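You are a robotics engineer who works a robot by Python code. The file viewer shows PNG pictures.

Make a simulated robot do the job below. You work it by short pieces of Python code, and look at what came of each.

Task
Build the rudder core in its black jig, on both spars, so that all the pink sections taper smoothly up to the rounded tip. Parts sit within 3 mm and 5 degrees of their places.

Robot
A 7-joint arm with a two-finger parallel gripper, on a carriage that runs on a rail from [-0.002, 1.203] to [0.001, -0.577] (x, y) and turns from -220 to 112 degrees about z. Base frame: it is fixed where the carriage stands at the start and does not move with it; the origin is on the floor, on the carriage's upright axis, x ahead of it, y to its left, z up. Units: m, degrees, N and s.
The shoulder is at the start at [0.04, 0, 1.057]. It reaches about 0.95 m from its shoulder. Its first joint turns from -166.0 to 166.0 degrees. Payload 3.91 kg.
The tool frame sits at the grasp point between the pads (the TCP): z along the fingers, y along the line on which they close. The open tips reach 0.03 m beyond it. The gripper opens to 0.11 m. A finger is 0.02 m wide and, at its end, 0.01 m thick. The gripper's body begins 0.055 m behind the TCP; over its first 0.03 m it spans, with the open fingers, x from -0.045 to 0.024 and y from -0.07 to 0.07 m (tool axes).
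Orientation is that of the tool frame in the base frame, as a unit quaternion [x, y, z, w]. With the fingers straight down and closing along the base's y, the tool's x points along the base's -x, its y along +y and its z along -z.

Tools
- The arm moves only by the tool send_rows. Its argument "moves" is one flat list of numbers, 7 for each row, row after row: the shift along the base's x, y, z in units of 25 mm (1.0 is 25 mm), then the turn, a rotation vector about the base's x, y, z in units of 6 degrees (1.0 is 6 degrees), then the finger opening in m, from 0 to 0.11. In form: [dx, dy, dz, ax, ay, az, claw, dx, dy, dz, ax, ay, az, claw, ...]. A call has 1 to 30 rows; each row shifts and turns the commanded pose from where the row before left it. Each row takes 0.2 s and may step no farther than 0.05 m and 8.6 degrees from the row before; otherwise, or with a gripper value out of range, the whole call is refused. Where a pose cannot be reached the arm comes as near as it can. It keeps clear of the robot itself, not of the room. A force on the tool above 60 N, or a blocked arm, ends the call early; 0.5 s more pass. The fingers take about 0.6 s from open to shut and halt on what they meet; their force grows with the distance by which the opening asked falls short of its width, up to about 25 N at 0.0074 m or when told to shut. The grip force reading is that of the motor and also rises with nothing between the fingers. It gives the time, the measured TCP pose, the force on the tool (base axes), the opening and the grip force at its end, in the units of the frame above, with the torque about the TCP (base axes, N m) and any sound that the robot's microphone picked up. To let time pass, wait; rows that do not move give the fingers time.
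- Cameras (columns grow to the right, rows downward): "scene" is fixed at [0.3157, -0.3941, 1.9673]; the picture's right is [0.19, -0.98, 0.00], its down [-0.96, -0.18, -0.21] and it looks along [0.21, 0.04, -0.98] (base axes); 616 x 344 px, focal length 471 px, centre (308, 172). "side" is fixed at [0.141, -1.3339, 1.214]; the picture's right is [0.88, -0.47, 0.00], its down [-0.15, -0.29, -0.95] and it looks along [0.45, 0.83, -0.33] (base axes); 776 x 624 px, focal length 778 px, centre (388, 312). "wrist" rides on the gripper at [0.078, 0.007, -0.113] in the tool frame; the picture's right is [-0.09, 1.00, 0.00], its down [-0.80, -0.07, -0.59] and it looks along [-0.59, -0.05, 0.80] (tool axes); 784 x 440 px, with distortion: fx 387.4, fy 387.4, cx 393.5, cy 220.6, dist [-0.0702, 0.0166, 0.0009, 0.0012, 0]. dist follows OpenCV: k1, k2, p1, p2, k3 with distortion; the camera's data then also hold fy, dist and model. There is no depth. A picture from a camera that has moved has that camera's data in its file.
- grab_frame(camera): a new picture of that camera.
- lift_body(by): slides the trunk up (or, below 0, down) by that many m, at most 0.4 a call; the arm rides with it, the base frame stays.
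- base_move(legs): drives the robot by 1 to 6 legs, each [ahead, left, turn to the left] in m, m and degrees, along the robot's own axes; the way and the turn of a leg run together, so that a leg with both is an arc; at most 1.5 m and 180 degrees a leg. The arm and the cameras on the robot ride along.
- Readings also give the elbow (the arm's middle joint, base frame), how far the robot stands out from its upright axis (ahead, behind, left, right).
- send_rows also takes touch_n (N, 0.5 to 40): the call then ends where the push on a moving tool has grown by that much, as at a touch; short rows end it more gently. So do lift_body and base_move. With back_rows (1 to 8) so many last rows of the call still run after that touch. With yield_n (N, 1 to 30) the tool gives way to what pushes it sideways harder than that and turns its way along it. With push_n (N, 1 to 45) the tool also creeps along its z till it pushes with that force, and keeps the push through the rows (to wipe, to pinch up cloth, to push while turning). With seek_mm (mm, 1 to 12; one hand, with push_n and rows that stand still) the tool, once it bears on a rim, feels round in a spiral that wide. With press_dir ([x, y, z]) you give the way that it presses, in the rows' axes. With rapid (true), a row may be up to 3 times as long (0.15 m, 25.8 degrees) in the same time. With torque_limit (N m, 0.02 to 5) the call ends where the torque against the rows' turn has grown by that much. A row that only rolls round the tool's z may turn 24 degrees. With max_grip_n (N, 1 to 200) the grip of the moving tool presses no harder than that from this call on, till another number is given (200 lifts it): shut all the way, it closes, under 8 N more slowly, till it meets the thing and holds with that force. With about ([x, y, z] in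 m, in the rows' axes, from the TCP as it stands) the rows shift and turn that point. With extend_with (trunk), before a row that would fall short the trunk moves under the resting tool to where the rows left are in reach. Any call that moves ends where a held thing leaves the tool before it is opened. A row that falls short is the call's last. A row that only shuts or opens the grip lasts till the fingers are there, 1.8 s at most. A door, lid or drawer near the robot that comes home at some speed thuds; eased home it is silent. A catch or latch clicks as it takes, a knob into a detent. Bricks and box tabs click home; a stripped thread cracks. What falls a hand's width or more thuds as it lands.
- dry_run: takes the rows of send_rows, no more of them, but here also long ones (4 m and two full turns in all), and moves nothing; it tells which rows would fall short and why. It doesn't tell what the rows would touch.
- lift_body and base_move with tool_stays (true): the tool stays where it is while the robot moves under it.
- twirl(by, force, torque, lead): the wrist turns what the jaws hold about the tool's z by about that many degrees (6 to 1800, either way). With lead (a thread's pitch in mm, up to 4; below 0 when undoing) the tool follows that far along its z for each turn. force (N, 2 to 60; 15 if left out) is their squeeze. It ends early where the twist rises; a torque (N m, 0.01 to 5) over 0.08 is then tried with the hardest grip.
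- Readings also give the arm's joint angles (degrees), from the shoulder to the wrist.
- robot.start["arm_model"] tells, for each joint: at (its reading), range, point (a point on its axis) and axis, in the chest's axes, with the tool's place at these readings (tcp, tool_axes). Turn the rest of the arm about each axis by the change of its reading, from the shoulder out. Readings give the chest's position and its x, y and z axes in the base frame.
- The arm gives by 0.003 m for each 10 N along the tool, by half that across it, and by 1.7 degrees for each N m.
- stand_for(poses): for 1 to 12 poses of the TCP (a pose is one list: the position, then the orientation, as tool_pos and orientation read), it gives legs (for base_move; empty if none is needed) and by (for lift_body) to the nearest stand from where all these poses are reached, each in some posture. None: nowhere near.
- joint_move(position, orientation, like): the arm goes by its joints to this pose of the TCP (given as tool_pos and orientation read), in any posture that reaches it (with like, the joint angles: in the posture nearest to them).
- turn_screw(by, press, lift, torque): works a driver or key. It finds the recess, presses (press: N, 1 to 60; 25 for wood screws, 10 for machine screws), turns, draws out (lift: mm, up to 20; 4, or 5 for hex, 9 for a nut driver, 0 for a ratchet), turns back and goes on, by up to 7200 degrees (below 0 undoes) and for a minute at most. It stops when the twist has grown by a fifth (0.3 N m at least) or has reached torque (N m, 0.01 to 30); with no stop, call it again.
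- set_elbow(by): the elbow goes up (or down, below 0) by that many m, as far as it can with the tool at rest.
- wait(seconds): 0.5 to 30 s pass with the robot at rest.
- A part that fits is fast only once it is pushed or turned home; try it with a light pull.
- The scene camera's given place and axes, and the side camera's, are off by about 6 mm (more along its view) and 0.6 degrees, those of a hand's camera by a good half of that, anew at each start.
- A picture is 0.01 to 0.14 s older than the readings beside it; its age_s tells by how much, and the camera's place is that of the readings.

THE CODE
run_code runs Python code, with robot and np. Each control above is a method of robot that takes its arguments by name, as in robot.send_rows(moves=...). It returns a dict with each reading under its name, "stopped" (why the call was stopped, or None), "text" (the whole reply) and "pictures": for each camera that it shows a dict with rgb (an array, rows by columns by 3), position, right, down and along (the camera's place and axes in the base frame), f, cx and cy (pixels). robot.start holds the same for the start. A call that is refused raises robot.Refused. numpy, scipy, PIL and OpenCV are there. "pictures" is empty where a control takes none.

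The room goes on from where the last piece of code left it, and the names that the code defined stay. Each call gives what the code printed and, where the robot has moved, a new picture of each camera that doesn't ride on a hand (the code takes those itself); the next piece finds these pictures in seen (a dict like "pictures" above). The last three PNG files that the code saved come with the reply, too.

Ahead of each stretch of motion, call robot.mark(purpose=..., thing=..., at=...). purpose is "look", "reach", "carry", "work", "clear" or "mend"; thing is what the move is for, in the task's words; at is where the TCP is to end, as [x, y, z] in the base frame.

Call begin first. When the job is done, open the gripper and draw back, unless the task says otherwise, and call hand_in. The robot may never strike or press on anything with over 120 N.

Request:
begin()

```text
The code runs in /workdir/runs/start0.
time_s: 0.0
tool_pos: [0.0808, -0.423, 1.1354]
orientation: [0.0, 1.0, 0.0, -0.001]
contact_force: [0.4, -1.0, -0.5]
torque: [0.01, -0.04, -0.04]
finger_gap: 0.1101
grip_force: 0.0
joint angles: [65.5, 6.0, -20.5, 104.8, 2.3, 69.5, -86.7]
elbow: [0.0588, -0.0758, 1.4322]
trunk travel left (down, up): [-0.502, 0.088]
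robot x, y, heading: [-0.0002, -0.0015, 0.2]
stands out: [0.209, 0.209, 1.413, 0.787]
chest position: [-0.0013, 0.0002, 1.0579]
chest axes: [[1.0, 0.0, 0.0], [0.0, 1.0, 0.0], [0.0, 0.0, 1.0]]
at 0 s; pictures: scene, side
```

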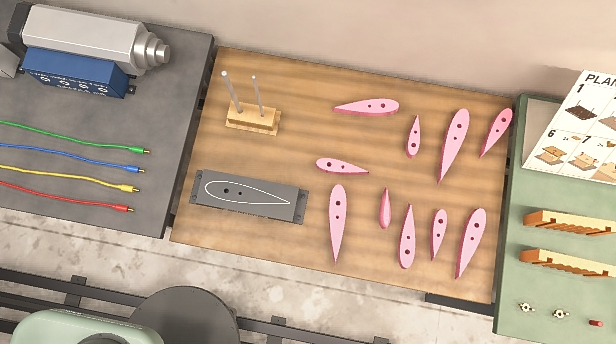

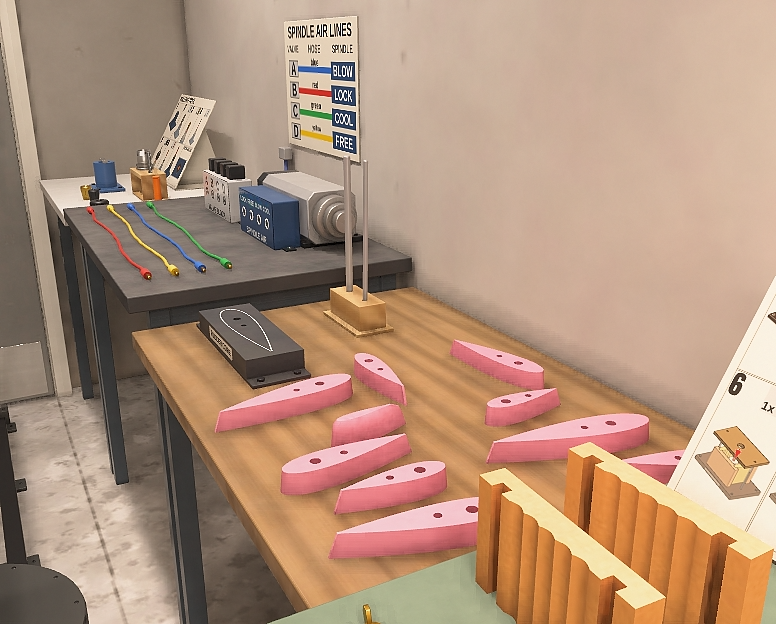

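```python
import cv2
from PIL import Image
print({k:v for k,v in robot.start.items() if k not in('pictures','text')})
for k,p in robot.start['pictures'].items():
    print(k,{a:b for a,b in p.items() if a!='rgb'})
def save(img,name,crop=None,s=1):
    im=img if crop is None else img[crop[1]:crop[3],crop[0]:crop[2]]
    if s!=1: im=cv2.resize(im,None,fx=s,fy=s,interpolation=cv2.INTER_CUBIC)
    Image.fromarray(im).save(name)
P0=robot.start['pictures']
save(P0['scene']['rgb'],'a.png',(170,40,530,310),4)
save(P0['side']['rgb'],'b.png',(180,280,700,570),3)
w=robot.grab_frame(camera='wrist')
print(w.keys())
pw=w['pictures']['wrist']
print({a:b for a,b in pw.items() if a!='rgb'})
save(pw['rgb'],'c.png',None,2)
```

```text
{'stopped': None, 'time_s': 0.0, 'tool_pos': [0.0808, -0.423, 1.1354], 'orientation': [0.0, 1.0, 0.0, -0.001], 'contact_force': [0.4, -1.0, -0.5], 'torque': [0.01, -0.04, -0.04], 'finger_gap': 0.1101, 'grip_force': 0.0, 'joint angles': [65.5, 6.0, -20.5, 104.8, 2.3, 69.5, -86.7], 'elbow': [0.0588, -0.0758, 1.4322], 'trunk travel left (down, up)': [-0.502, 0.088], 'robot x, y, heading': [-0.0002, -0.0015, 0.2], 'stands out': [0.209, 0.209, 1.413, 0.787], 'chest position': [-0.0013, 0.0002, 1.0579], 'chest axes': [[1.0, 0.0, 0.0], [0.0, 1.0, 0.0], [0.0, 0.0, 1.0]], 'arm_model': {'at': [65.5, 6.03, -20.51, 104.82, 2.26, 69.53, -86.7], 'range': [[-164.0, 164.0], [-84.0, 118.0], [-147.0, 147.0], [2.0, 147.0], [-164.0, 164.0], [-115.0, 115.0], [-172.0, 172.0]], 'point': [[0.04, 0.0, -0.16], [0.04, 0.0, 0.0], [0.045, -0.0109, 0.1134], [0.0591, -0.0739, 0.3742], [0.0676, -0.1947, 0.3693], [0.0808, -0.4237, 0.2837], [0.0808, -0.4237, 0.2137]], 'axis': [[0.0, 0.0, -1.0], [0.9099, 0.4147, 0.0], [0.0436, -0.0957, 0.9945], [0.9968, 0.0713, -0.0368], [0.054, -0.9353, -0.3496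], [0.9983, 0.0576, 0.0], [0.0, -0.0001, -1.0]], 'slides': [False, False, False, False, False, False, False], 'tcp': [0.0808, -0.4237, 0.0787], 'tool_axes': [[-1.0, 0.0, 0.0], [0.0, 1.0, -0.0001], [0.0, -0.0001, -1.0]]}}
scene {'position': array([ 0.3157, -0.3941,  1.9673]), 'right': array([ 0.189, -0.982,  0.   ]), 'down': array([-0.9594, -0.1846, -0.213 ]), 'along': array([ 0.2092,  0.0403, -0.977 ]), 'f': 470.9, 'cx': 308.0, 'cy': 172.0, 'age_s': 0.082}
wrist {'position': array([-0.    , -0.4179,  1.2486]), 'right': array([0.0871, 0.9962, 0.0011]), 'down': array([ 0.8008, -0.0707,  0.5948]), 'along': array([ 0.5927, -0.0509, -0.8039]), 'f': 387.4, 'cx': 393.5, 'cy': 220.6, 'fy': 387.4, 'dist': array([-0.0702,  0.0166,  0.0009,  0.0012,  0.    ]), 'model': 'radial', 'age_s': 0.022}
side {'position': array([ 0.141 , -1.3339,  1.214 ]), 'right': array([ 0.8816, -0.4719,  0.    ]), 'down': array([-0.1541, -0.2878, -0.9452]), 'along': array([ 0.4461,  0.8333, -0.3264]), 'f': 778.0, 'cx': 388.0, 'cy': 312.0, 'age_s': 0.096}
dict_keys(['stopped', 'text', 'taken', 'pictures'])
{'position': array([-0.    , -0.4179,  1.2486]), 'right': array([0.0871, 0.9962, 0.0011]), 'down': array([ 0.8008, -0.0707,  0.5948]), 'along': array([ 0.5927, -0.0509, -0.8039]), 'f': 387.4, 'cx': 393.5, 'cy': 220.6, 'fy': 387.4, 'dist': array([-0.0702,  0.0166,  0.0009,  0.0012,  0.    ]), 'model': 'radial', 'age_s': 0.022}
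at 0 s; pictures: a.png, b.png, c.png
```

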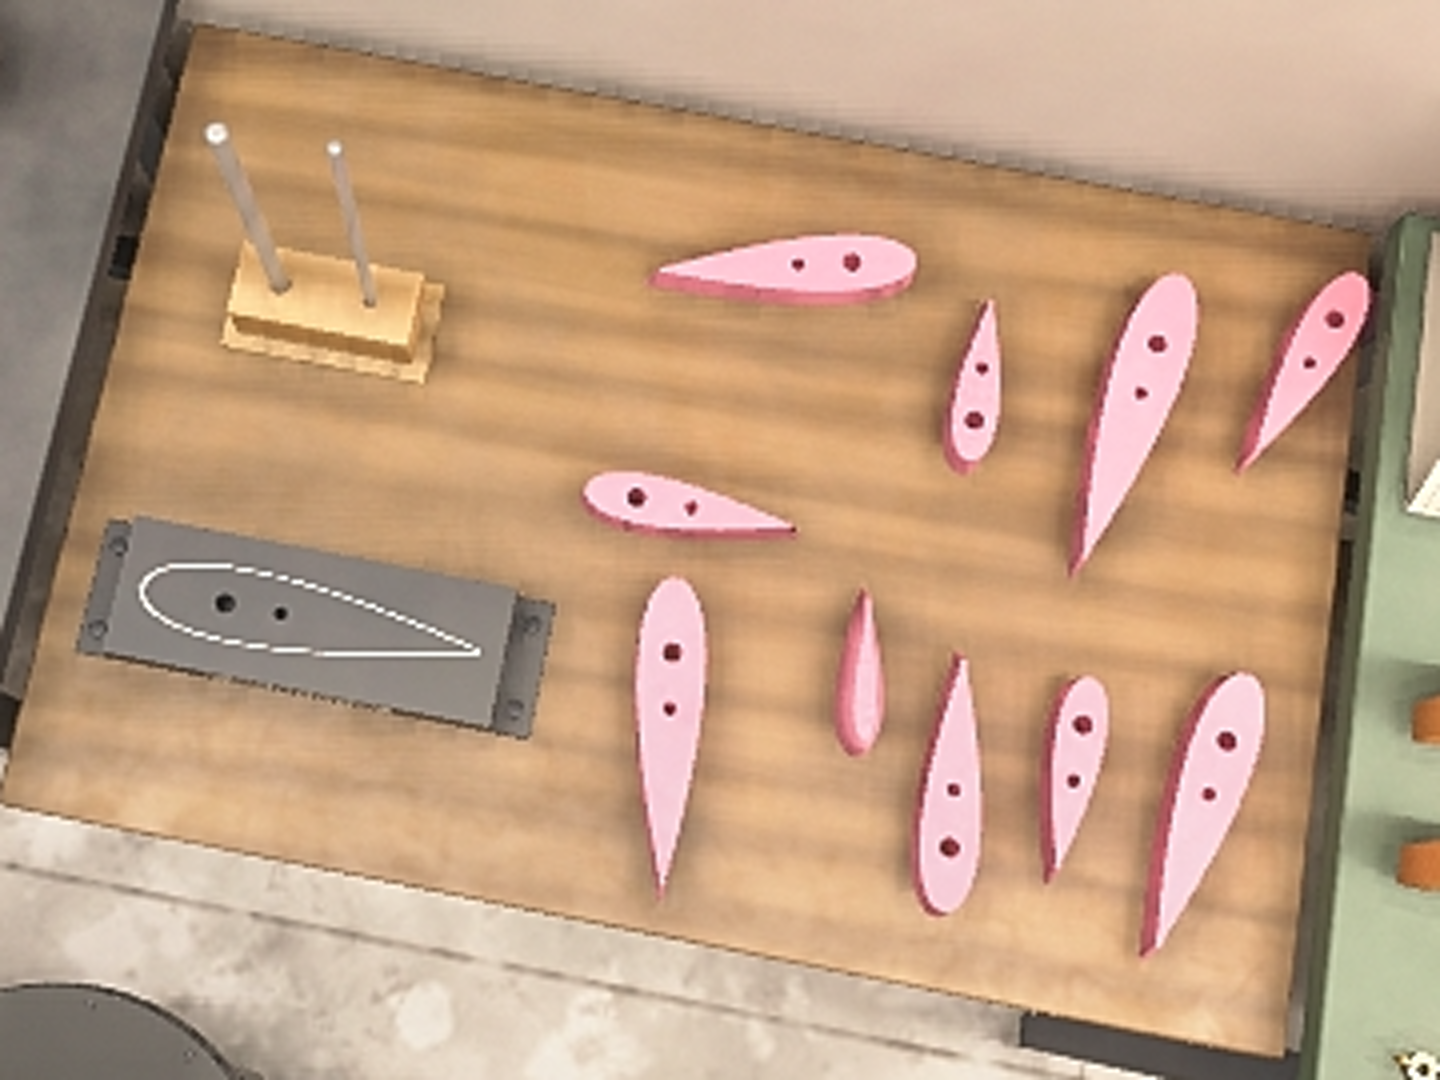

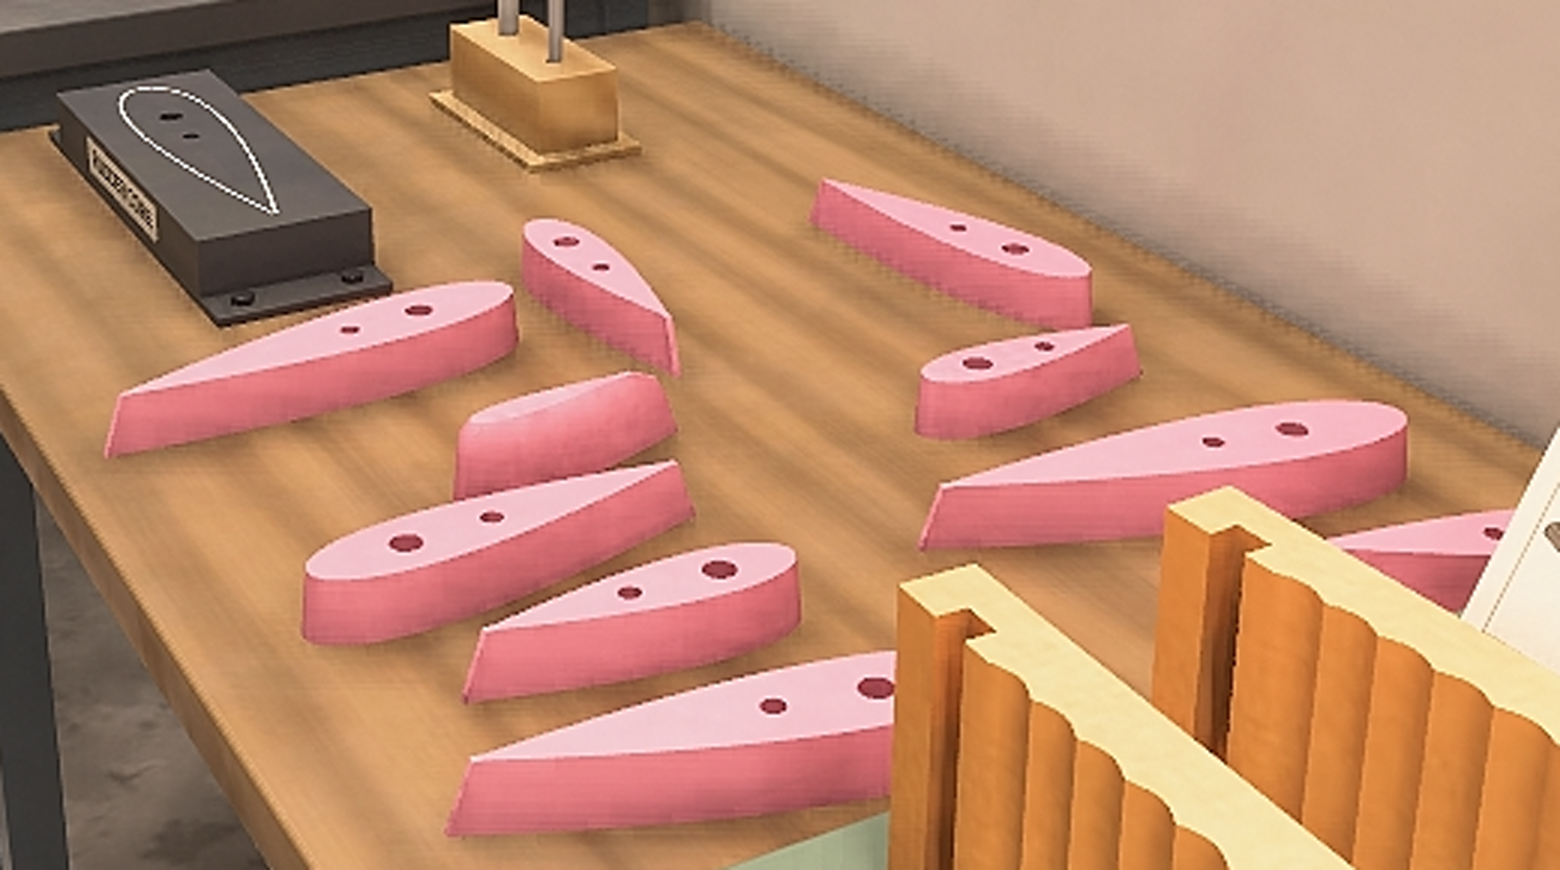

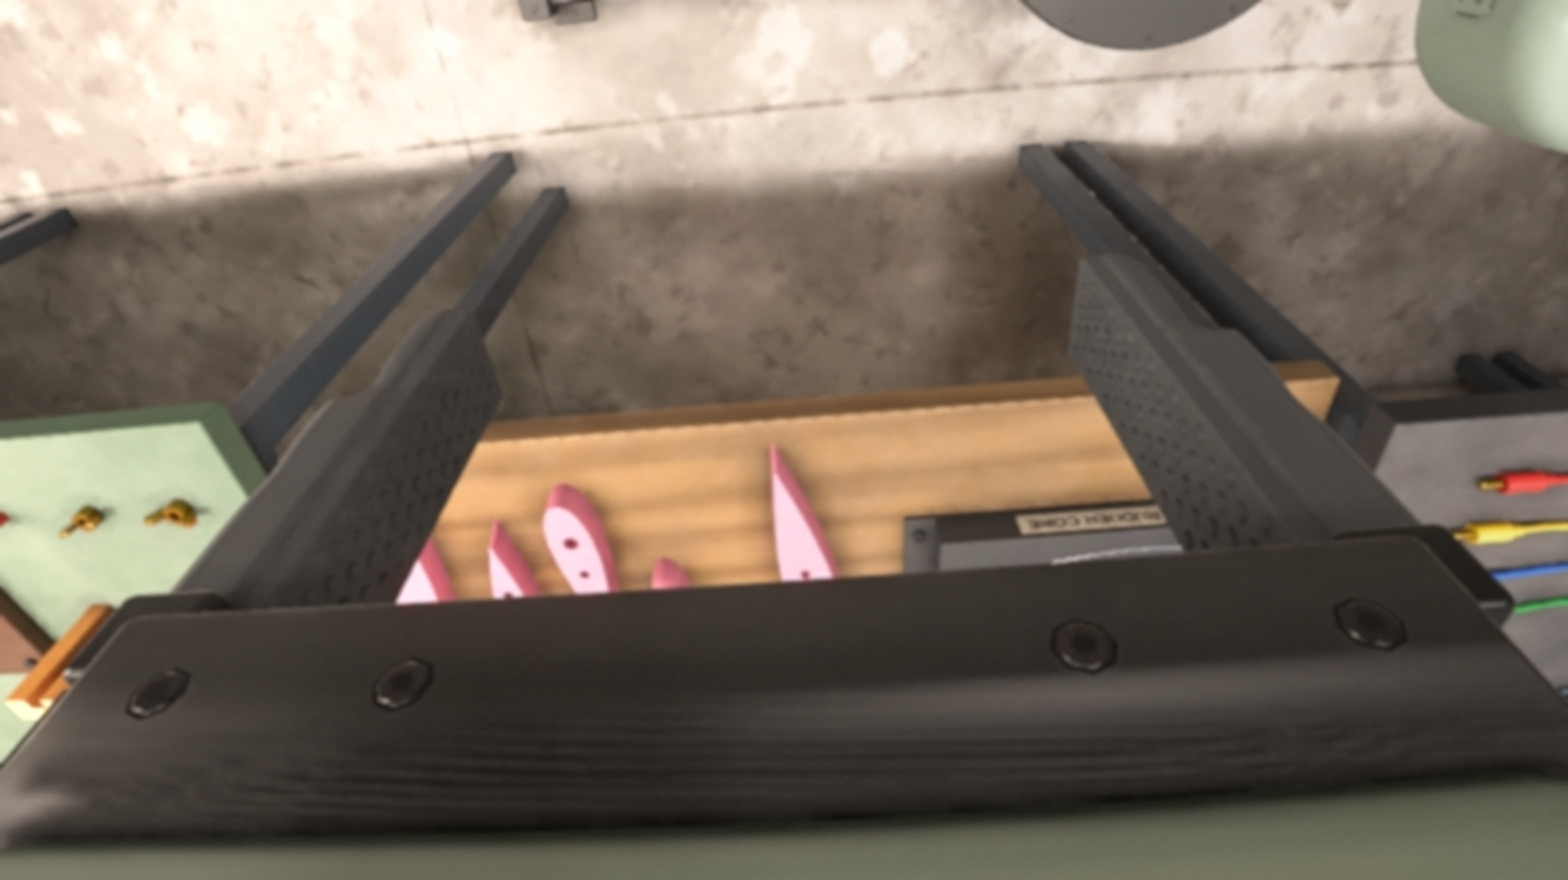

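```python
from scipy.spatial.transform import Rotation as Rot
from scipy.optimize import least_squares
np.set_printoptions(precision=4,suppress=True,linewidth=150)
def ray(p,u,v):
    x=(u-p['cx'])/p['f']; y=(v-p['cy'])/p.get('fy',p['f'])
    if 'dist' in p:
        K=np.array([[p['f'],0,p['cx']],[0,p['fy'],p['cy']],[0,0,1.]])
        x,y=cv2.undistortPointsIter(np.array([[[u,v]]],float),K,np.array(p['dist']),None,None,(3,50,1e-9))[0,0]
    d=p['along']+x*p['right']+y*p['down']
    return np.array(p['position']),d/np.linalg.norm(d)
def proj(p,X):
    X=np.atleast_2d(X)-p['position']
    z=X@p['along']; x=X@p['right']/z; y=X@p['down']/z
    if 'dist' in p:
        k1,k2,p1,p2,k3=p['dist']; r2=x*x+y*y; g=1+k1*r2+k2*r2*r2
        x,y=x*g+2*p1*x*y+p2*(r2+2*x*x), y*g+p1*(r2+2*y*y)+2*p2*x*y
    return np.stack([p['cx']+p['f']*x,p['cy']+p.get('fy',p['f'])*y],1)
def onz(p,u,v,z):
    o,d=ray(p,u,v); return o+d*(z-o[2])/d[2]
def tri(obs):
    A=np.zeros((3,3));b=np.zeros(3);R=[]
    for p,u,v in obs:
        o,d=ray(p,u,v);M=np.eye(3)-np.outer(d,d);A+=M;b+=M@o;R.append((o,M))
    X=np.linalg.solve(A,b)
    return X,[round(float(np.linalg.norm(M@(X-o))),4) for o,M in R]
sc=lambda x,y:(170+(x+.5)/4-.5,40+(y+.5)/4-.5)
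sd=lambda x,y:(180+(x+.5)/3-.5,280+(y+.5)/3-.5)
pts={'jigB':((225,603),(171,116)),'jigS':((280,613),(191,136)),
'A_B':((672,652),(418,310)),'A_S':((669,709),(349,329)),
'B_B':((636,497),(566,241)),'B_S':((691,508),(600,267)),
'C_B':((852,262),(1015,248)),'C_S':((798,264),(958,228)),
'D_B':((974,420),(977,363)),'D_S':((981,368),(1044,346)),
'E_B':((1157,344),(1292,429)),'E_S':((1141,393),(1212,442)),
'F_S':((1309,362),(1494,532)),
'G_B':((949,848),(406,543)),'G_S':((953,790),(491,517)),
'H_B':((1082,724),(719,569)),'H_S':((1073,781),(629,593)),
'I_B':((1227,741),(876,688)),'I_S':((1209,794),(773,706)),
'standB':((281,288),(508,33)),'standS':((369,303),(555,60)),
'jigc1':((517,594),(372,208)),'jigc2':((490,722),(197,240)),
'A_tebot':((660,900),(106,458)),'I_tebot':((1145,958),(446,836)),'E_tebot':((1072,577),(921,550)),'H_tebot':((1047,884),(464,703)),
}
for k,(a,b) in pts.items():
    print(k,*tri([(P0['scene'],*sc(*a)),(P0['side'],*sd(*b))]))
print('topB',*tri([(P0['scene'],*sc(216,133)),(P0['side'],346,156)]))
print('topS',*tri([(P0['scene'],*sc(334,148)),(P0['side'],365,160.5)]))
save(P0['side']['rgb'],'a.png',(310,140,410,345),7)
save(P0['side']['rgb'],'b.png',(185,290,325,400),9)
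```

```text
jigB [ 0.4868 -0.1501  0.7854] [0.0047, 0.0047]
jigS [ 0.4868 -0.1858  0.7853] [0.0044, 0.0044]
A_B [ 0.5106 -0.4357  0.7773] [0.0045, 0.0045]
A_S [ 0.4748 -0.4403  0.7775] [0.005, 0.005]
B_B [ 0.6062 -0.3951  0.7773] [0.0045, 0.0045]
B_S [ 0.6057 -0.4315  0.7774] [0.0045, 0.0045]
C_B [ 0.791  -0.508   0.7785] [0.0041, 0.0041]
C_S [ 0.7831 -0.4728  0.7777] [0.0041, 0.0041]
D_B [ 0.6982 -0.6035  0.7789] [0.0044, 0.0044]
D_S [ 0.7343 -0.6031  0.7787] [0.0044, 0.0044]
E_B [ 0.7721 -0.7149  0.7798] [0.0043, 0.0043]
E_S [ 0.7364 -0.7084  0.7799] [0.004, 0.004]
F_S [ 0.7776 -0.8141  0.7813] [0.0038, 0.0038]
G_B [ 0.4224 -0.6271  0.7786] [0.0052, 0.0052]
G_S [ 0.4582 -0.6244  0.7785] [0.005, 0.005]
H_B [ 0.5142 -0.6986  0.7792] [0.0047, 0.0047]
H_S [ 0.4778 -0.6976  0.7792] [0.0049, 0.0049]
I_B [ 0.5205 -0.7896  0.7803] [0.0047, 0.0047]
I_S [ 0.4855 -0.7822  0.7801] [0.0047, 0.0047]
standB [ 0.6954 -0.1422  0.7995] [0.0049, 0.0049]
standS [ 0.6965 -0.201   0.7994] [0.0053, 0.0053]
jigc1 [ 0.529  -0.3324  0.7868] [0.0064, 0.0064]
jigc2 [ 0.4431 -0.3305  0.7867] [0.0036, 0.0036]
A_tebot [ 0.3578 -0.4568  0.7506] [0.005, 0.005]
I_tebot [ 0.379  -0.7621  0.7547] [0.004, 0.004]
E_tebot [ 0.6126 -0.6861  0.7537] [0.0043, 0.0043]
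H_tebot [ 0.4138 -0.6962  0.7535] [0.0051, 0.0051]
topB [ 0.6966 -0.14    1.035 ] [0.0036, 0.0036]
topS [ 0.7002 -0.2036  1.0351] [0.0037, 0.0037]
at 0 s; pictures: a.png, b.png
```

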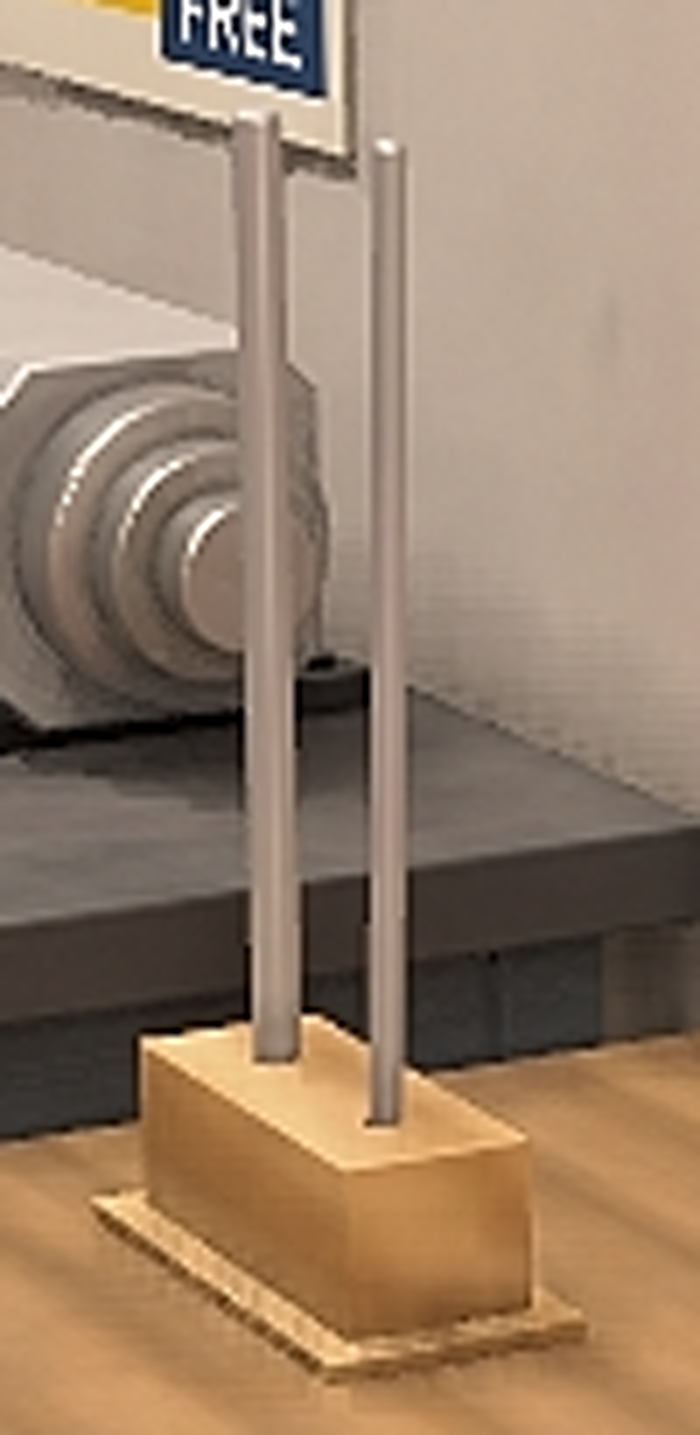

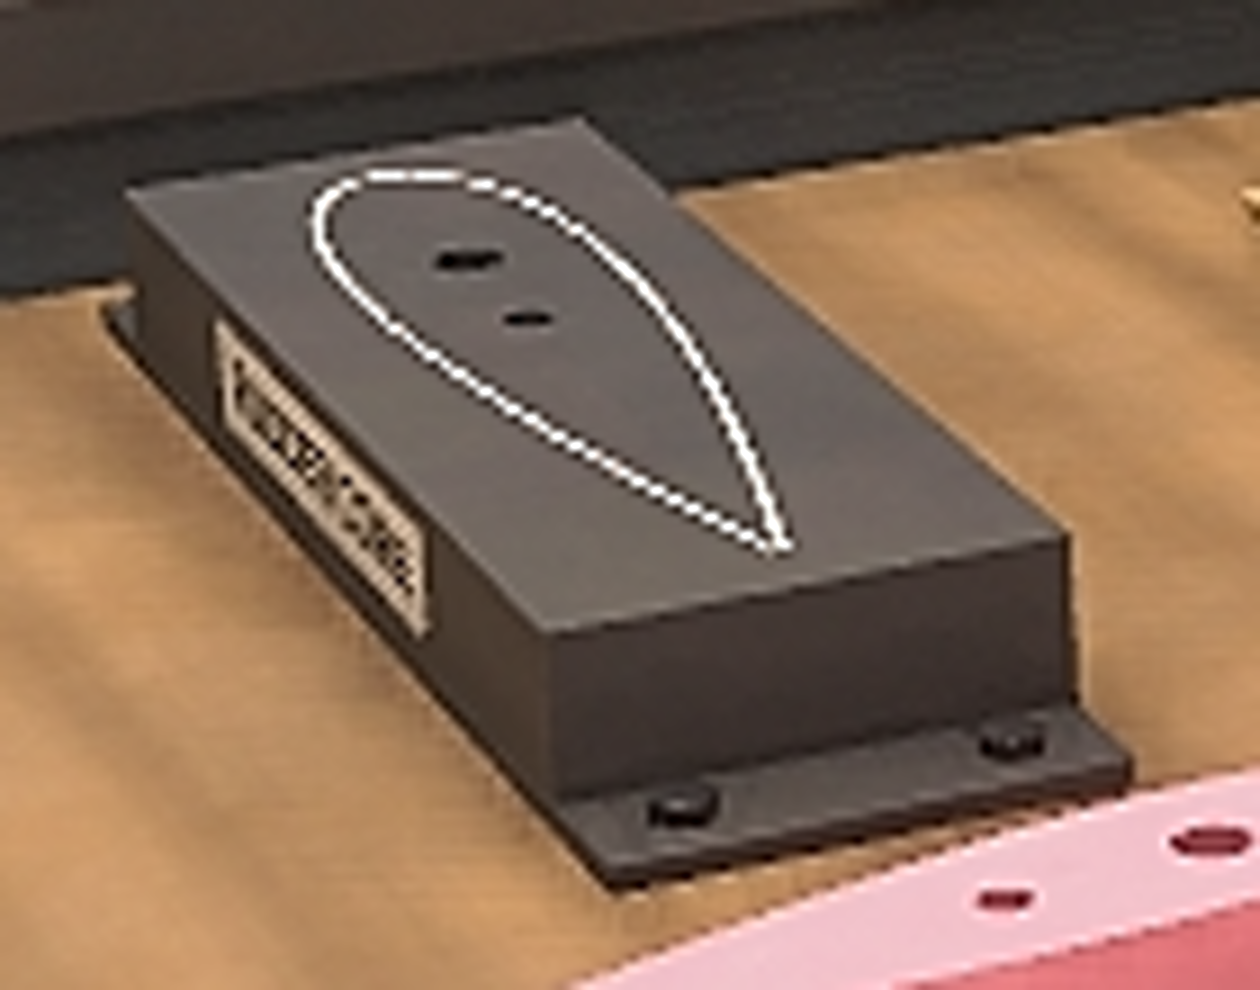

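```python
secpx={'A':((672,652),(669,709),(675,576),(661,890)),
'B':((636,497),(691,508),(584,488),(790,528)),
'C':((852,262),(798,264),(917,258),(655,272)),
'D':((974,420),(981,368),(968,462),(990,299)),
'E':((1157,344),(1141,393),(1181,272),(1083,568)),
'F':((1335,319),(1309,362),(1362,272),(1250,459)),
'G':((949,848),(953,790),(944,912),(963,655)),
'H':((1082,724),(1073,781),(1090,676),(1057,872)),
'I':((1227,741),(1209,794),(1250,673),(1157,946))}
for k,v in secpx.items():
    X=[onz(P0['scene'],*sc(*q),0.778) for q in v]
    d=X[0]-X[1]
    print(k,'big',X[0],'sp %.1f nose %.1f te %.1f chord %.1f dir %.1f'%(1e3*np.linalg.norm(d),1e3*np.linalg.norm(X[2]-X[0]),1e3*np.linalg.norm(X[3]-X[0]),1e3*np.linalg.norm(X[3]-X[2]),np.degrees(np.arctan2(*(X[2]-X[3])[[1,0]]))))
print('tip',onz(P0['scene'],*sc(857,755),0.76),onz(P0['scene'],*sc(863,588),0.755))
print('outline',onz(P0['scene'],*sc(141,588),0.785),onz(P0['scene'],*sc(482,653),0.785))
for q in [(195,25),(1372,232),(1285,1055),(0,800)]: print('table',onz(P0['scene'],*sc(*q),0.752))
print('green',onz(P0['scene'],*sc(1400,215),0.80),onz(P0['scene'],*sc(1300,1060),0.80))
print('plan corner',tri([(P0['scene'],521,166),(P0['side'],667,485)]))
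AM=robot.start['arm_model']
q0=np.array(AM['at']);JP=np.array(AM['point']);JA=np.array(AM['axis']);JA/=np.linalg.norm(JA,axis=1)[:,None];JR=np.array(AM['range'])
def fk(q,chest,allp=False):
    R=np.eye(3);t=np.zeros(3);pts=[]
    for i in range(7):
        pts.append(R@JP[i]+t+chest)
        Ri=Rot.from_rotvec(JA[i]*np.radians(q[i]-q0[i])).as_matrix()
        t=t+R@(JP[i]-Ri@JP[i]);R=R@Ri
    p=R@np.array(AM['tcp'])+t+chest; Rt=R@np.array(AM['tool_axes']).T
    return (p,Rt,pts) if allp else (p,Rt)
print(fk(np.zeros(7),np.zeros(3),True))
save(P0['scene']['rgb'],'a.png',(440,50,616,340),4)
```

```text
A big [ 0.5062 -0.4343  0.778 ] sp 36.5 nose 49.4 te 149.3 chord 198.6 dir 7.6
B big [ 0.6017 -0.3935  0.778 ] sp 36.3 nose 34.2 te 101.5 chord 135.7 dir 89.6
C big [ 0.7873 -0.506   0.778 ] sp 36.1 nose 43.6 te 131.7 chord 175.2 dir -75.9
D big [ 0.6944 -0.6015  0.778 ] sp 36.1 nose 28.8 te 84.5 chord 113.4 dir -179.2
E big [ 0.7688 -0.7128  0.778 ] sp 36.0 nose 53.8 te 161.5 chord 215.3 dir -10.2
F big [ 0.8083 -0.8264  0.778 ] sp 35.7 nose 38.9 te 115.0 chord 154.0 dir -22.5
G big [ 0.4174 -0.6255  0.778 ] sp 36.2 nose 39.4 te 122.2 chord 161.6 dir -175.9
H big [ 0.5099 -0.6968  0.778 ] sp 36.7 nose 31.3 te 94.5 chord 125.8 dir -2.0
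I big [ 0.5166 -0.7881  0.778 ] sp 36.0 nose 46.8 te 136.9 chord 183.6 dir -11.8
tip [ 0.466  -0.5627  0.76  ] [ 0.5751 -0.5504  0.755 ]
outline [ 0.4816 -0.0941  0.785 ] [ 0.4817 -0.316   0.785 ]
table [ 0.884  -0.0286  0.752 ]
table [ 0.8862 -0.8544  0.752 ]
table [ 0.3332 -0.8544  0.752 ]
table [ 0.3349 -0.0294  0.752 ]
green [ 0.879  -0.8531  0.8   ] [ 0.3313 -0.8453  0.8   ]
plan corner (array([ 0.687 , -0.8771,  0.8056]), [0.0061, 0.0061])
(array([ 0.0402, -0.    ,  0.945 ]), array([[ 1.    ,  0.0002,  0.0002],
       [-0.0002,  1.    , -0.0001],
       [-0.0002,  0.0001,  1.    ]]), [array([ 0.04,  0.  , -0.16]), array([0.04, 0.  , 0.  ]), array([0.04 , 0.   , 0.114]), array([ 0.0779, -0.    ,  0.38  ]), array([0.0401, 0.    , 0.4952]), array([ 0.0401, -0.    ,  0.74  ]), array([ 0.0402, -0.    ,  0.81  ])])
at 0 s; pictures: a.png
```

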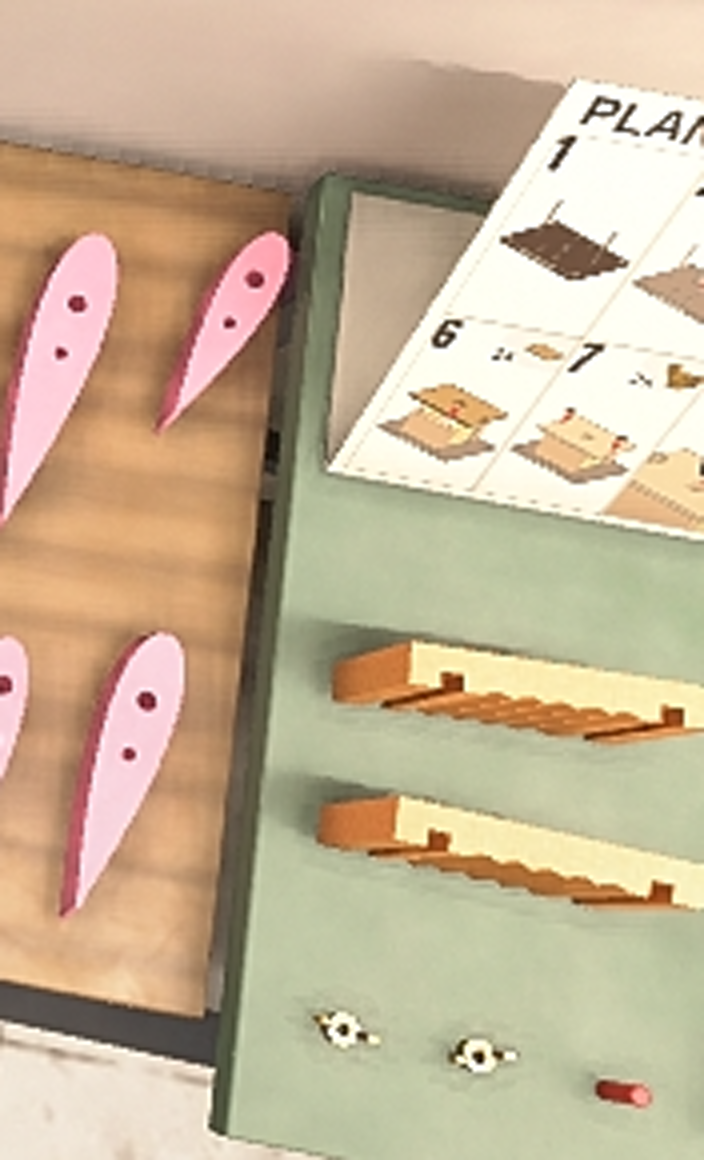

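```python
def Rh(hdeg,th):
    h=np.array([np.cos(np.radians(hdeg)),np.sin(np.radians(hdeg)),0]);ez=np.array([0,0,1.]);t=np.radians(th)
    z=np.sin(t)*h-np.cos(t)*ez;x=np.cos(t)*h+np.sin(t)*ez
    return np.stack([x,np.cross(z,x),z],1)
def jac(q,chest):
    R=np.eye(3);t=np.zeros(3);ps=[];ax=[]
    for i in range(7):
        ps.append(R@JP[i]+t+chest);ax.append(R@JA[i])
        a=JA[i];an=np.radians(q[i]-q0[i]);K=np.array([[0,-a[2],a[1]],[a[2],0,-a[0]],[-a[1],a[0],0]])
        Ri=np.eye(3)+np.sin(an)*K+(1-np.cos(an))*K@K
        t=t+R@(JP[i]-Ri@JP[i]);R=R@Ri
    p=R@np.array(AM['tcp'])+t+chest; Rt=R@np.array(AM['tool_axes']).T
    ax=np.array(ax);J=np.vstack([np.cross(ax,p-np.array(ps)).T,ax.T])
    return p,Rt,J
def ik(p,R,chest,qi,it=80,null=0.0,qref=None):
    q=np.array(qi,float)
    for k in range(it):
        pp,Rt,J=jac(q,chest);e=np.r_[p-pp,Rot.from_matrix(R@Rt.T).as_rotvec()]
        W=np.diag([1,1,1,.3,.3,.3]);Jw=W@J;Ji=Jw.T@np.linalg.inv(Jw@Jw.T+1e-4*np.eye(6))
        dq=Ji@(W@e)
        if null and k<it-10:
            m1=q-JR[:,0];m2=JR[:,1]-q
            g=np.exp(-m1/15)-np.exp(-m2/15)
            g[2]-=q[2]/1500
            dq+=null*(np.eye(7)-Ji@Jw)@g
        dq=np.degrees(dq);s=np.abs(dq).max()
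        if s>15:dq*=15/s
        q=np.clip(q+dq,JR[:,0],JR[:,1])
    return q,np.linalg.norm(e[:3])+.2*np.linalg.norm(e[3:])
cand={'sparB':((.696,-.14,1.07),90,0),'jigsp':((.485,-.15,1.06),90,0),
'E':((.72,-.704,.782),-10,45),'A':((.456,-.441,.782),7.6,45),'I':((.468,-.778,.782),-12,45),'C':((.775,-.457,.782),-76,45),
'Gtail':((.467,-.622,.782),184,45),'Gnose':((.405,-.626,.782),4,45),'F':((.755,-.805,.782),-22.5,45),'B':((.602,-.44,.782),90,30),
'jigtop':((.485,-.2,1.085),90,45),'jigbot':((.485,-.2,.817),90,45),'jigtopN':((.485,-.135,1.085),-90,45)}
for y0 in (-.2,-.3,-.4,-.55):
  for zc in (1.058,):
    ch=np.array([0,y0,zc]);print('y0',y0,zc)
    for k,(p,h,th) in cand.items():
        out=[]
        for q7 in (-100,100):
            az=-np.degrees(np.arctan2(p[1]-y0,p[0]))
            q,e=ik(np.array(p),Rh(h,th),ch,[az,30,0,90,0,60,q7],null=0.5)
            if e<.002: out.append(str(np.round(q).astype(int)))
        print('  ',k,*out)
```

```text
y0 -0.2 1.058
   sparB [-6 45 -1 54  1 80 95]
   jigsp [ -7  13  -1 109   0  59  96]
   E [ 42  84   0  33  46  31 115]
   A [   0   66  -48  127  -51  -77 -146] [ 91  70  52 127  14 -17  87]
   I [75 67 21 75 56 22 71]
   C [  6  81  -9  40 -44  50 -84]
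   Gtail [ 30  81 -16  43 -12  92 -38] [ 31  80 -13  43 -15  93 -37]
   Gnose [ 91  61  35 106  61  16  42]
   F
   B [30 67 -2 65 30 68 43] [37 68 11 65 17 65 49]
   jigtop [ 31  18  16 108  40  74  56]
   jigbot [ 33  49  18 112  42  45  34]
   jigtopN [-41  22 -19 103 -35  78 -54]
y0 -0.3 1.058
   sparB [-15  49  -2  47   2  84 103]
   jigsp [-22  16  -3 104   1  60 108]
   E [  62   86   60   63  -84   21 -164] [43 72 14 63 53 11 98]
   A [ -18   68  -50  137  -39  -78 -142] [ 78  66  48 137   3 -33 109]
   I [  47   58  -14   97  -71  -41 -138] [89 69 45 97 41 -1 73]
   C [ -3  79 -11  45 -43  54 -77]
   Gtail [ 21  71 -14  65 -10  83 -30] [ 24  70  -8  65 -16  84 -26]
   Gnose [  16   64  -46  122  -59  -76 -150] [103  70  53 122  30  -8  66]
   F
   B [20 61 -5 79 38 60 42] [30 62 11 79 21 55 52]
   jigtop [ 16  15  12 112  47  66  61]
   jigbot [ 24  49  22 116  52  37  34]
   jigtopN [-54  30 -26  92 -26  85 -54] [-46  29 -15  92 -30  87 -50]
y0 -0.4 1.058
   sparB [-22  60  -2  26   2  94 111]
   jigsp [-35  22  -8  96   3  63 117]
   E [  19   65  -14   79  -64  -21 -119] [ 46  68  30  79  41  -6 103]
   A [ -38   68  -48  143  -27  -74 -135] [ 59  65  46 143   6 -50 120]
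   I [  17   62  -40  114  -51  -59 -137] [ 91  68  49 114  17 -16  98]
   C [-11  80 -11  43 -40  60 -73]
   Gtail [ 13  65 -12  78  -7  79 -22] [ 18  64  -3  78 -15  80 -17]
   Gnose [  -2   68  -51  136  -47  -84 -148] [ 96  68  51 136   5 -24  95]
   F [  47   79   37   55  -77   15 -141] [ 27  74  -8  55  64  11 117]
   B [23 58 12 87 26 47 55]
   jigtop [  2  16  10 111  51  59  68]
   jigbot [ 15  50  27 116  60  29  36]
   jigtopN [-63  41 -34  76 -16  93 -56] [-60  40 -28  76 -19  94 -54]
y0 -0.55 1.058
   sparB
   jigsp [-52  35 -15  75   9  71 126]
   E [  -9   64  -31   92  -41  -26 -119] [ 37  65  33  92  37 -23 116]
   A [ -65   65  -46  142  -11  -55 -123] [ 30  67  48 142  22 -67 130]
   I [ -10   65  -48  132  -33  -66 -133] [ 78  64  46 132  10 -39 117]
   C
   Gtail [  0  61  -9  87   0  77 -11] [ 8 61  3 87 -9 77 -4]
   Gnose
   F [   6   67  -22   76  -50  -11 -110] [ 30  67  19  76  56 -14 113]
   B [ 9 57 13 92 32 38 63]
   jigtop [-17  21   9 103  53  48  81]
   jigbot [  2  56  35 107  62  17  46]
   jigtopN
at 0 s; pictures: none, as the robot has not moved
```

```python
from scipy.interpolate import CubicSpline, PchipInterpolator
S={'r':robot.start,'gap':0.11}
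def pose(r=None):
    r=r or S['r']; return np.array(r['tool_pos']),Rot.from_quat(r['orientation']).as_matrix()
def hth(R):
    y=R[:,1]; h=np.cross([0,0,1.],y); h/=np.linalg.norm(h)
    return np.degrees(np.arctan2(h[1],h[0])),np.degrees(np.arctan2(R[:,2]@h,-R[2,2])),np.degrees(np.arcsin(y[2]))
def show(r):
    p,R=pose(r)
    print('t %.1f'%r['time_s'],'p',p,'h/th/roll',np.round(hth(R),2),'F',r['contact_force'],'T',r['torque'],'gap',r['finger_gap'],'gf',r['grip_force'],'q',r['joint angles'],'chest',r['chest position'],'STOP:',r['stopped'],{k:v for k,v in r.items() if 'sound' in k or 'hear' in k})
def plan(wps,start=None,vmax=0.04,wmax=7.0,gap0=None,nmin=2):
    """wps: list of (pos,h,th,gap). smooth curve from start through them."""
    p0,R0=start if start is not None else pose()
    h0,t0,_=hth(R0)
    h0+=360*np.round((S.get('h',h0)-h0)/360)
    g0=S['gap'] if gap0 is None else gap0
    K=np.array([np.r_[p0,h0,t0,g0]]+[np.r_[w[0],w[1],w[2],w[3]] for w in wps])
    cost=lambda D:np.maximum(np.linalg.norm(D[:,:3],axis=1)/vmax,np.hypot(D[:,3],D[:,4])/wmax)+1e-6
    s=np.r_[0,np.cumsum(cost(np.diff(K,axis=0)))]
    f=PchipInterpolator(s,K) if len(K)>2 else (lambda x:K[0]+np.outer(x/s[-1],K[1]-K[0]))
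    ss=np.linspace(0,s[-1],600);Q=f(ss);L=np.r_[0,np.cumsum(cost(np.diff(Q,axis=0)))]
    n=max(nmin,int(np.ceil(L[-1]+1.6)))
    w=np.minimum(1,np.minimum((np.arange(n)+.9)/2.4,(n-np.arange(n)-.3)/2.6));u=np.r_[0,np.cumsum(w)]/w.sum()
    Q=f(np.interp(u*L[-1],L,ss))
    E0=Rot.from_matrix(R0@Rh(h0,t0).T).as_rotvec()
    Rs=[Rot.from_rotvec(E0*(1-ui)).as_matrix()@Rh(q[3],q[4]) for q,ui in zip(Q,u)]
    rows=[]
    for i in range(1,len(Q)):
        rows.append(np.r_[(Q[i,:3]-Q[i-1,:3])/0.025,np.degrees(Rot.from_matrix(Rs[i]@Rs[i-1].T).as_rotvec())/6,np.clip(Q[i,5],0,.11)])
    return np.array(rows),Q
def flat(rows): return [float(x) for x in np.array(rows).ravel()]
def send(rows,**kw):
    r=robot.send_rows(moves=flat(rows),**kw);S['r']=r;S['gap']=float(np.array(rows)[-1][6]);show(r)
    if r['stopped']: print(r['text'])
    return r
def go(wps,vmax=0.04,wmax=7.0,nmin=2,**kw):
    rows,Q=plan(wps,vmax=vmax,wmax=wmax,nmin=nmin)
    for i in range(0,len(rows),30):
        r=send(rows[i:i+30],**kw)
        if r['stopped']:break
    S['h']=wps[-1][1]
    return r
def dry(wps,**kw):
    rows,Q=plan(wps,**kw);print(len(rows),'rows');r=robot.dry_run(moves=flat(rows[:30]));print(r['text']);return r
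V=[]
def shot(name=None,s=2,crop=None):
    p=dict(robot.grab_frame(camera='wrist')['pictures']['wrist']);p['tp'],p['tR']=pose();p['r']=S['r'];V.append(p)
    print('view',len(V)-1,'cam in tool',p['tR'].T@(p['position']-p['tp']),p['tR'].T@p['along'],p['tR'].T@p['right'])
    if name: save(p['rgb'],name,crop,s)
    return p
shot()
S['h']=180
dry([((.33,-.33,1.125),150,0,.11),((.60,-.24,1.10),100,0,.08),((.698,-.203,1.085),90,0,.05),((.698,-.203,1.02),90,0,.05)])
```

```text
view 0 cam in tool [ 0.081   0.0051 -0.113 ] [-0.5943 -0.0509  0.8027] [-0.0871  0.9962 -0.0013]
21 rows
every row is in reach
at 0 s; pictures: scene, side
```

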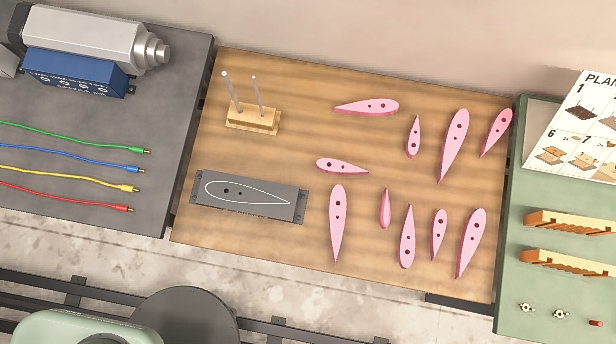

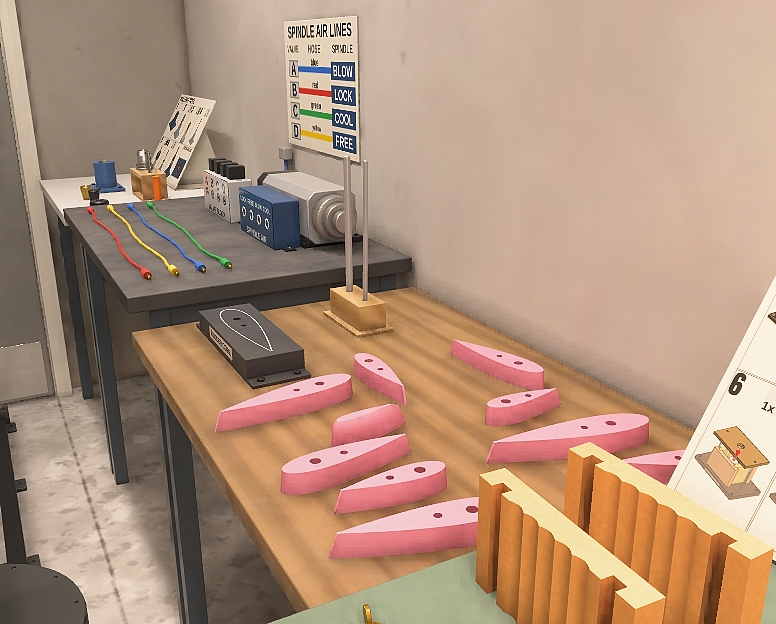

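```python
robot.mark(purpose='reach',thing='thin spar',at=[.698,-.203,1.02])
r=go([((.39,-.313,1.11),145,0,.10)])
print(r['text'])
shot('a.png')
```

```text
t 2.5 p [ 0.3897 -0.3146  1.1105] h/th/roll [144.98  -0.03  -0.11] F [-0.2, -0.1, -0.8] T [0.02, -0.02, 0.02] gap 0.1006 gf 0.0 q [36.7, 13.2, -6.1, 99.4, 1.3, 67.5, -8.1] chest [-0.0013, 0.0002, 1.0579] STOP: None {}
time_s: 2.5
tool_pos: [0.3897, -0.3146, 1.1105]
orientation: [0.301, 0.954, -0.001, 0.0]
contact_force: [-0.2, -0.1, -0.8]
torque: [0.02, -0.02, 0.02]
finger_gap: 0.1006
grip_force: 0.0
joint angles: [36.7, 13.2, -6.1, 99.4, 1.3, 67.5, -8.1]
elbow: [0.1362, -0.0745, 1.4167]
joints allow a turn about the tool's z of: [190.0, -170.0]
trunk travel left (down, up): [-0.502, 0.088]
robot x, y, heading: [-0.0002, -0.0015, 0.2]
stands out: [0.445, 0.209, 1.413, 0.787]
chest position: [-0.0013, 0.0002, 1.0579]
chest axes: [[1.0, 0.0, 0.0], [0.0, 1.0, 0.0], [0.0, 0.0, 1.0]]
view 1 cam in tool [ 0.0781  0.0063 -0.1134] [-0.5913 -0.0524  0.8048] [-0.0888  0.996  -0.0003]
at 2 s; pictures: scene, side, a.png
```

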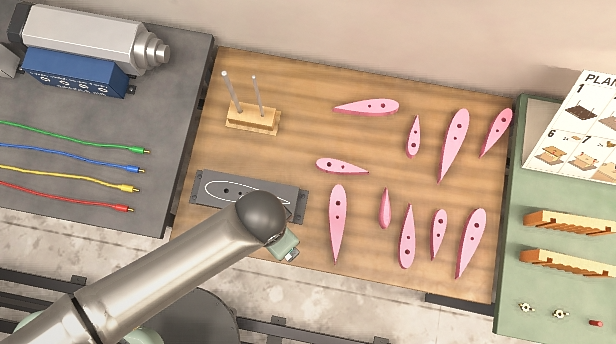

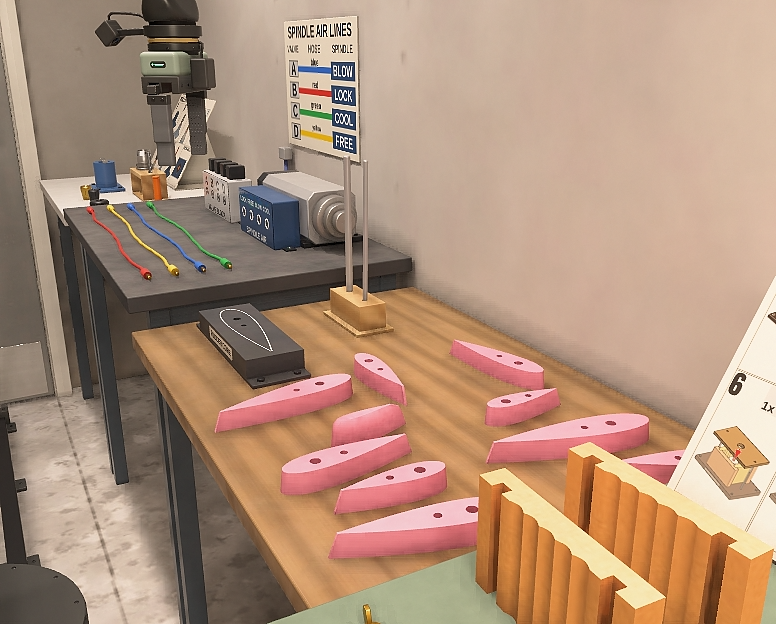

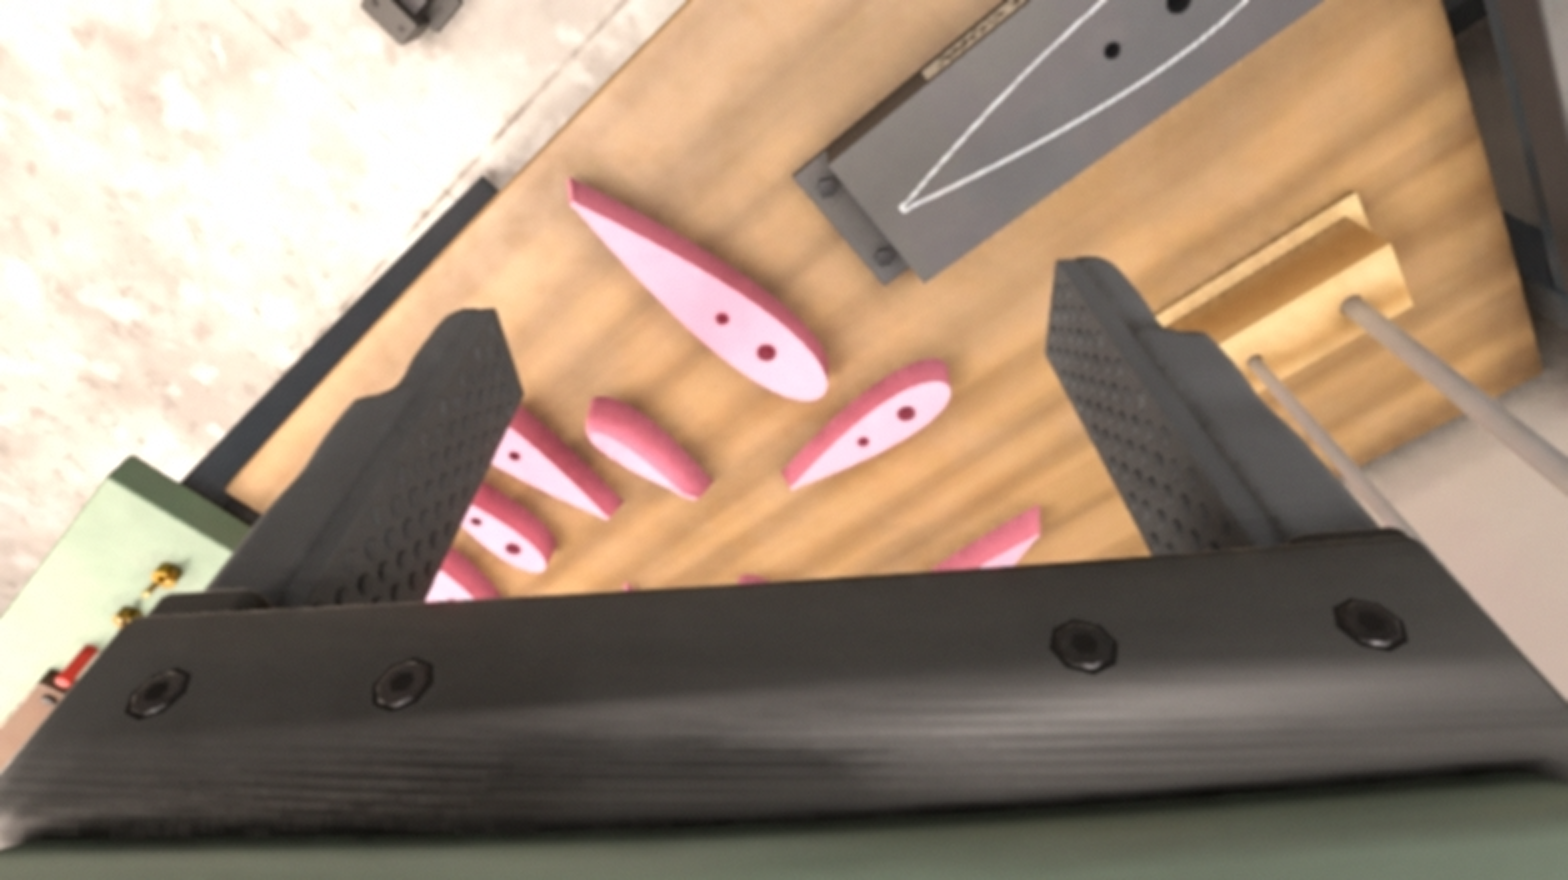

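```python
SD1=dict(seen['side']);SC1=dict(seen['scene'])
p,R=pose()
im=cv2.resize(seen['side']['rgb'][0:180,80:240],None,fx=6,fy=6,interpolation=cv2.INTER_CUBIC)
def mk(im,uv,o,s,c=(255,0,0)):
    for u,v in np.atleast_2d(uv): cv2.circle(im,(int((u-o[0]+.5)*s),int((v-o[1]+.5)*s)),3,c,-1)
T=np.array([[0,0,0],[.078,.007,-.113],[.024,.07,-.055],[.024,-.07,-.055],[-.045,.07,-.055],[-.045,-.07,-.055],[0,.05,.03],[0,-.05,.03]])
mk(im,proj(seen['side'],p+T@R.T),(80,0),6)
mk(im,proj(seen['side'],p+np.array([[x,0,z] for x in (.06,.08,.1,.12) for z in (-.1,-.12,-.14,-.16)])@R.T),(80,0),6,(0,255,0))
Image.fromarray(im).save('a.png')
for v in V:
    r=v['r'];pf,Rf=fk(np.array(r['joint angles']),np.array([0,0,1.057]))
    print(v['tp'],pf,v['position']-Rf@[.078,.007,-.113],hth(Rf),hth(v['tR']))
for i in range(3):
    w=robot.grab_frame(camera='wrist');print(w['pictures']['wrist']['position'],w['pictures']['wrist']['along'],w['text'],np.abs(w['pictures']['wrist']['rgb'].astype(int)-V[-1]['rgb']).mean())
```

```text
[ 0.0808 -0.423   1.1354] [ 0.081  -0.4239  1.136 ] [ 0.0781 -0.4251  1.1357] (np.float64(179.9966563236896), np.float64(-0.0539721817808785), np.float64(-0.08031189072346759)) (np.float64(180.0), np.float64(0.11459152082900123), np.float64(0.0))
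[ 0.3897 -0.3146  1.1105] [ 0.3895 -0.3143  1.1103] [ 0.3889 -0.3152  1.1107] (np.float64(144.95814414917106), np.float64(0.057105867483044366), np.float64(-0.19085541013050233)) (np.float64(144.97757601851671), np.float64(-0.03446743911338292), np.float64(-0.10924197780532341))
[ 0.3294 -0.2644  1.2238] [ 0.4537 -0.3838 -0.8043] taken 28.88056586270872
[ 0.3294 -0.2644  1.2238] [ 0.4537 -0.3838 -0.8043] taken 14.14469600340136
[ 0.3294 -0.2644  1.2238] [ 0.4537 -0.3838 -0.8043] taken 19.874684021335806
at 2 s; pictures: a.png
```

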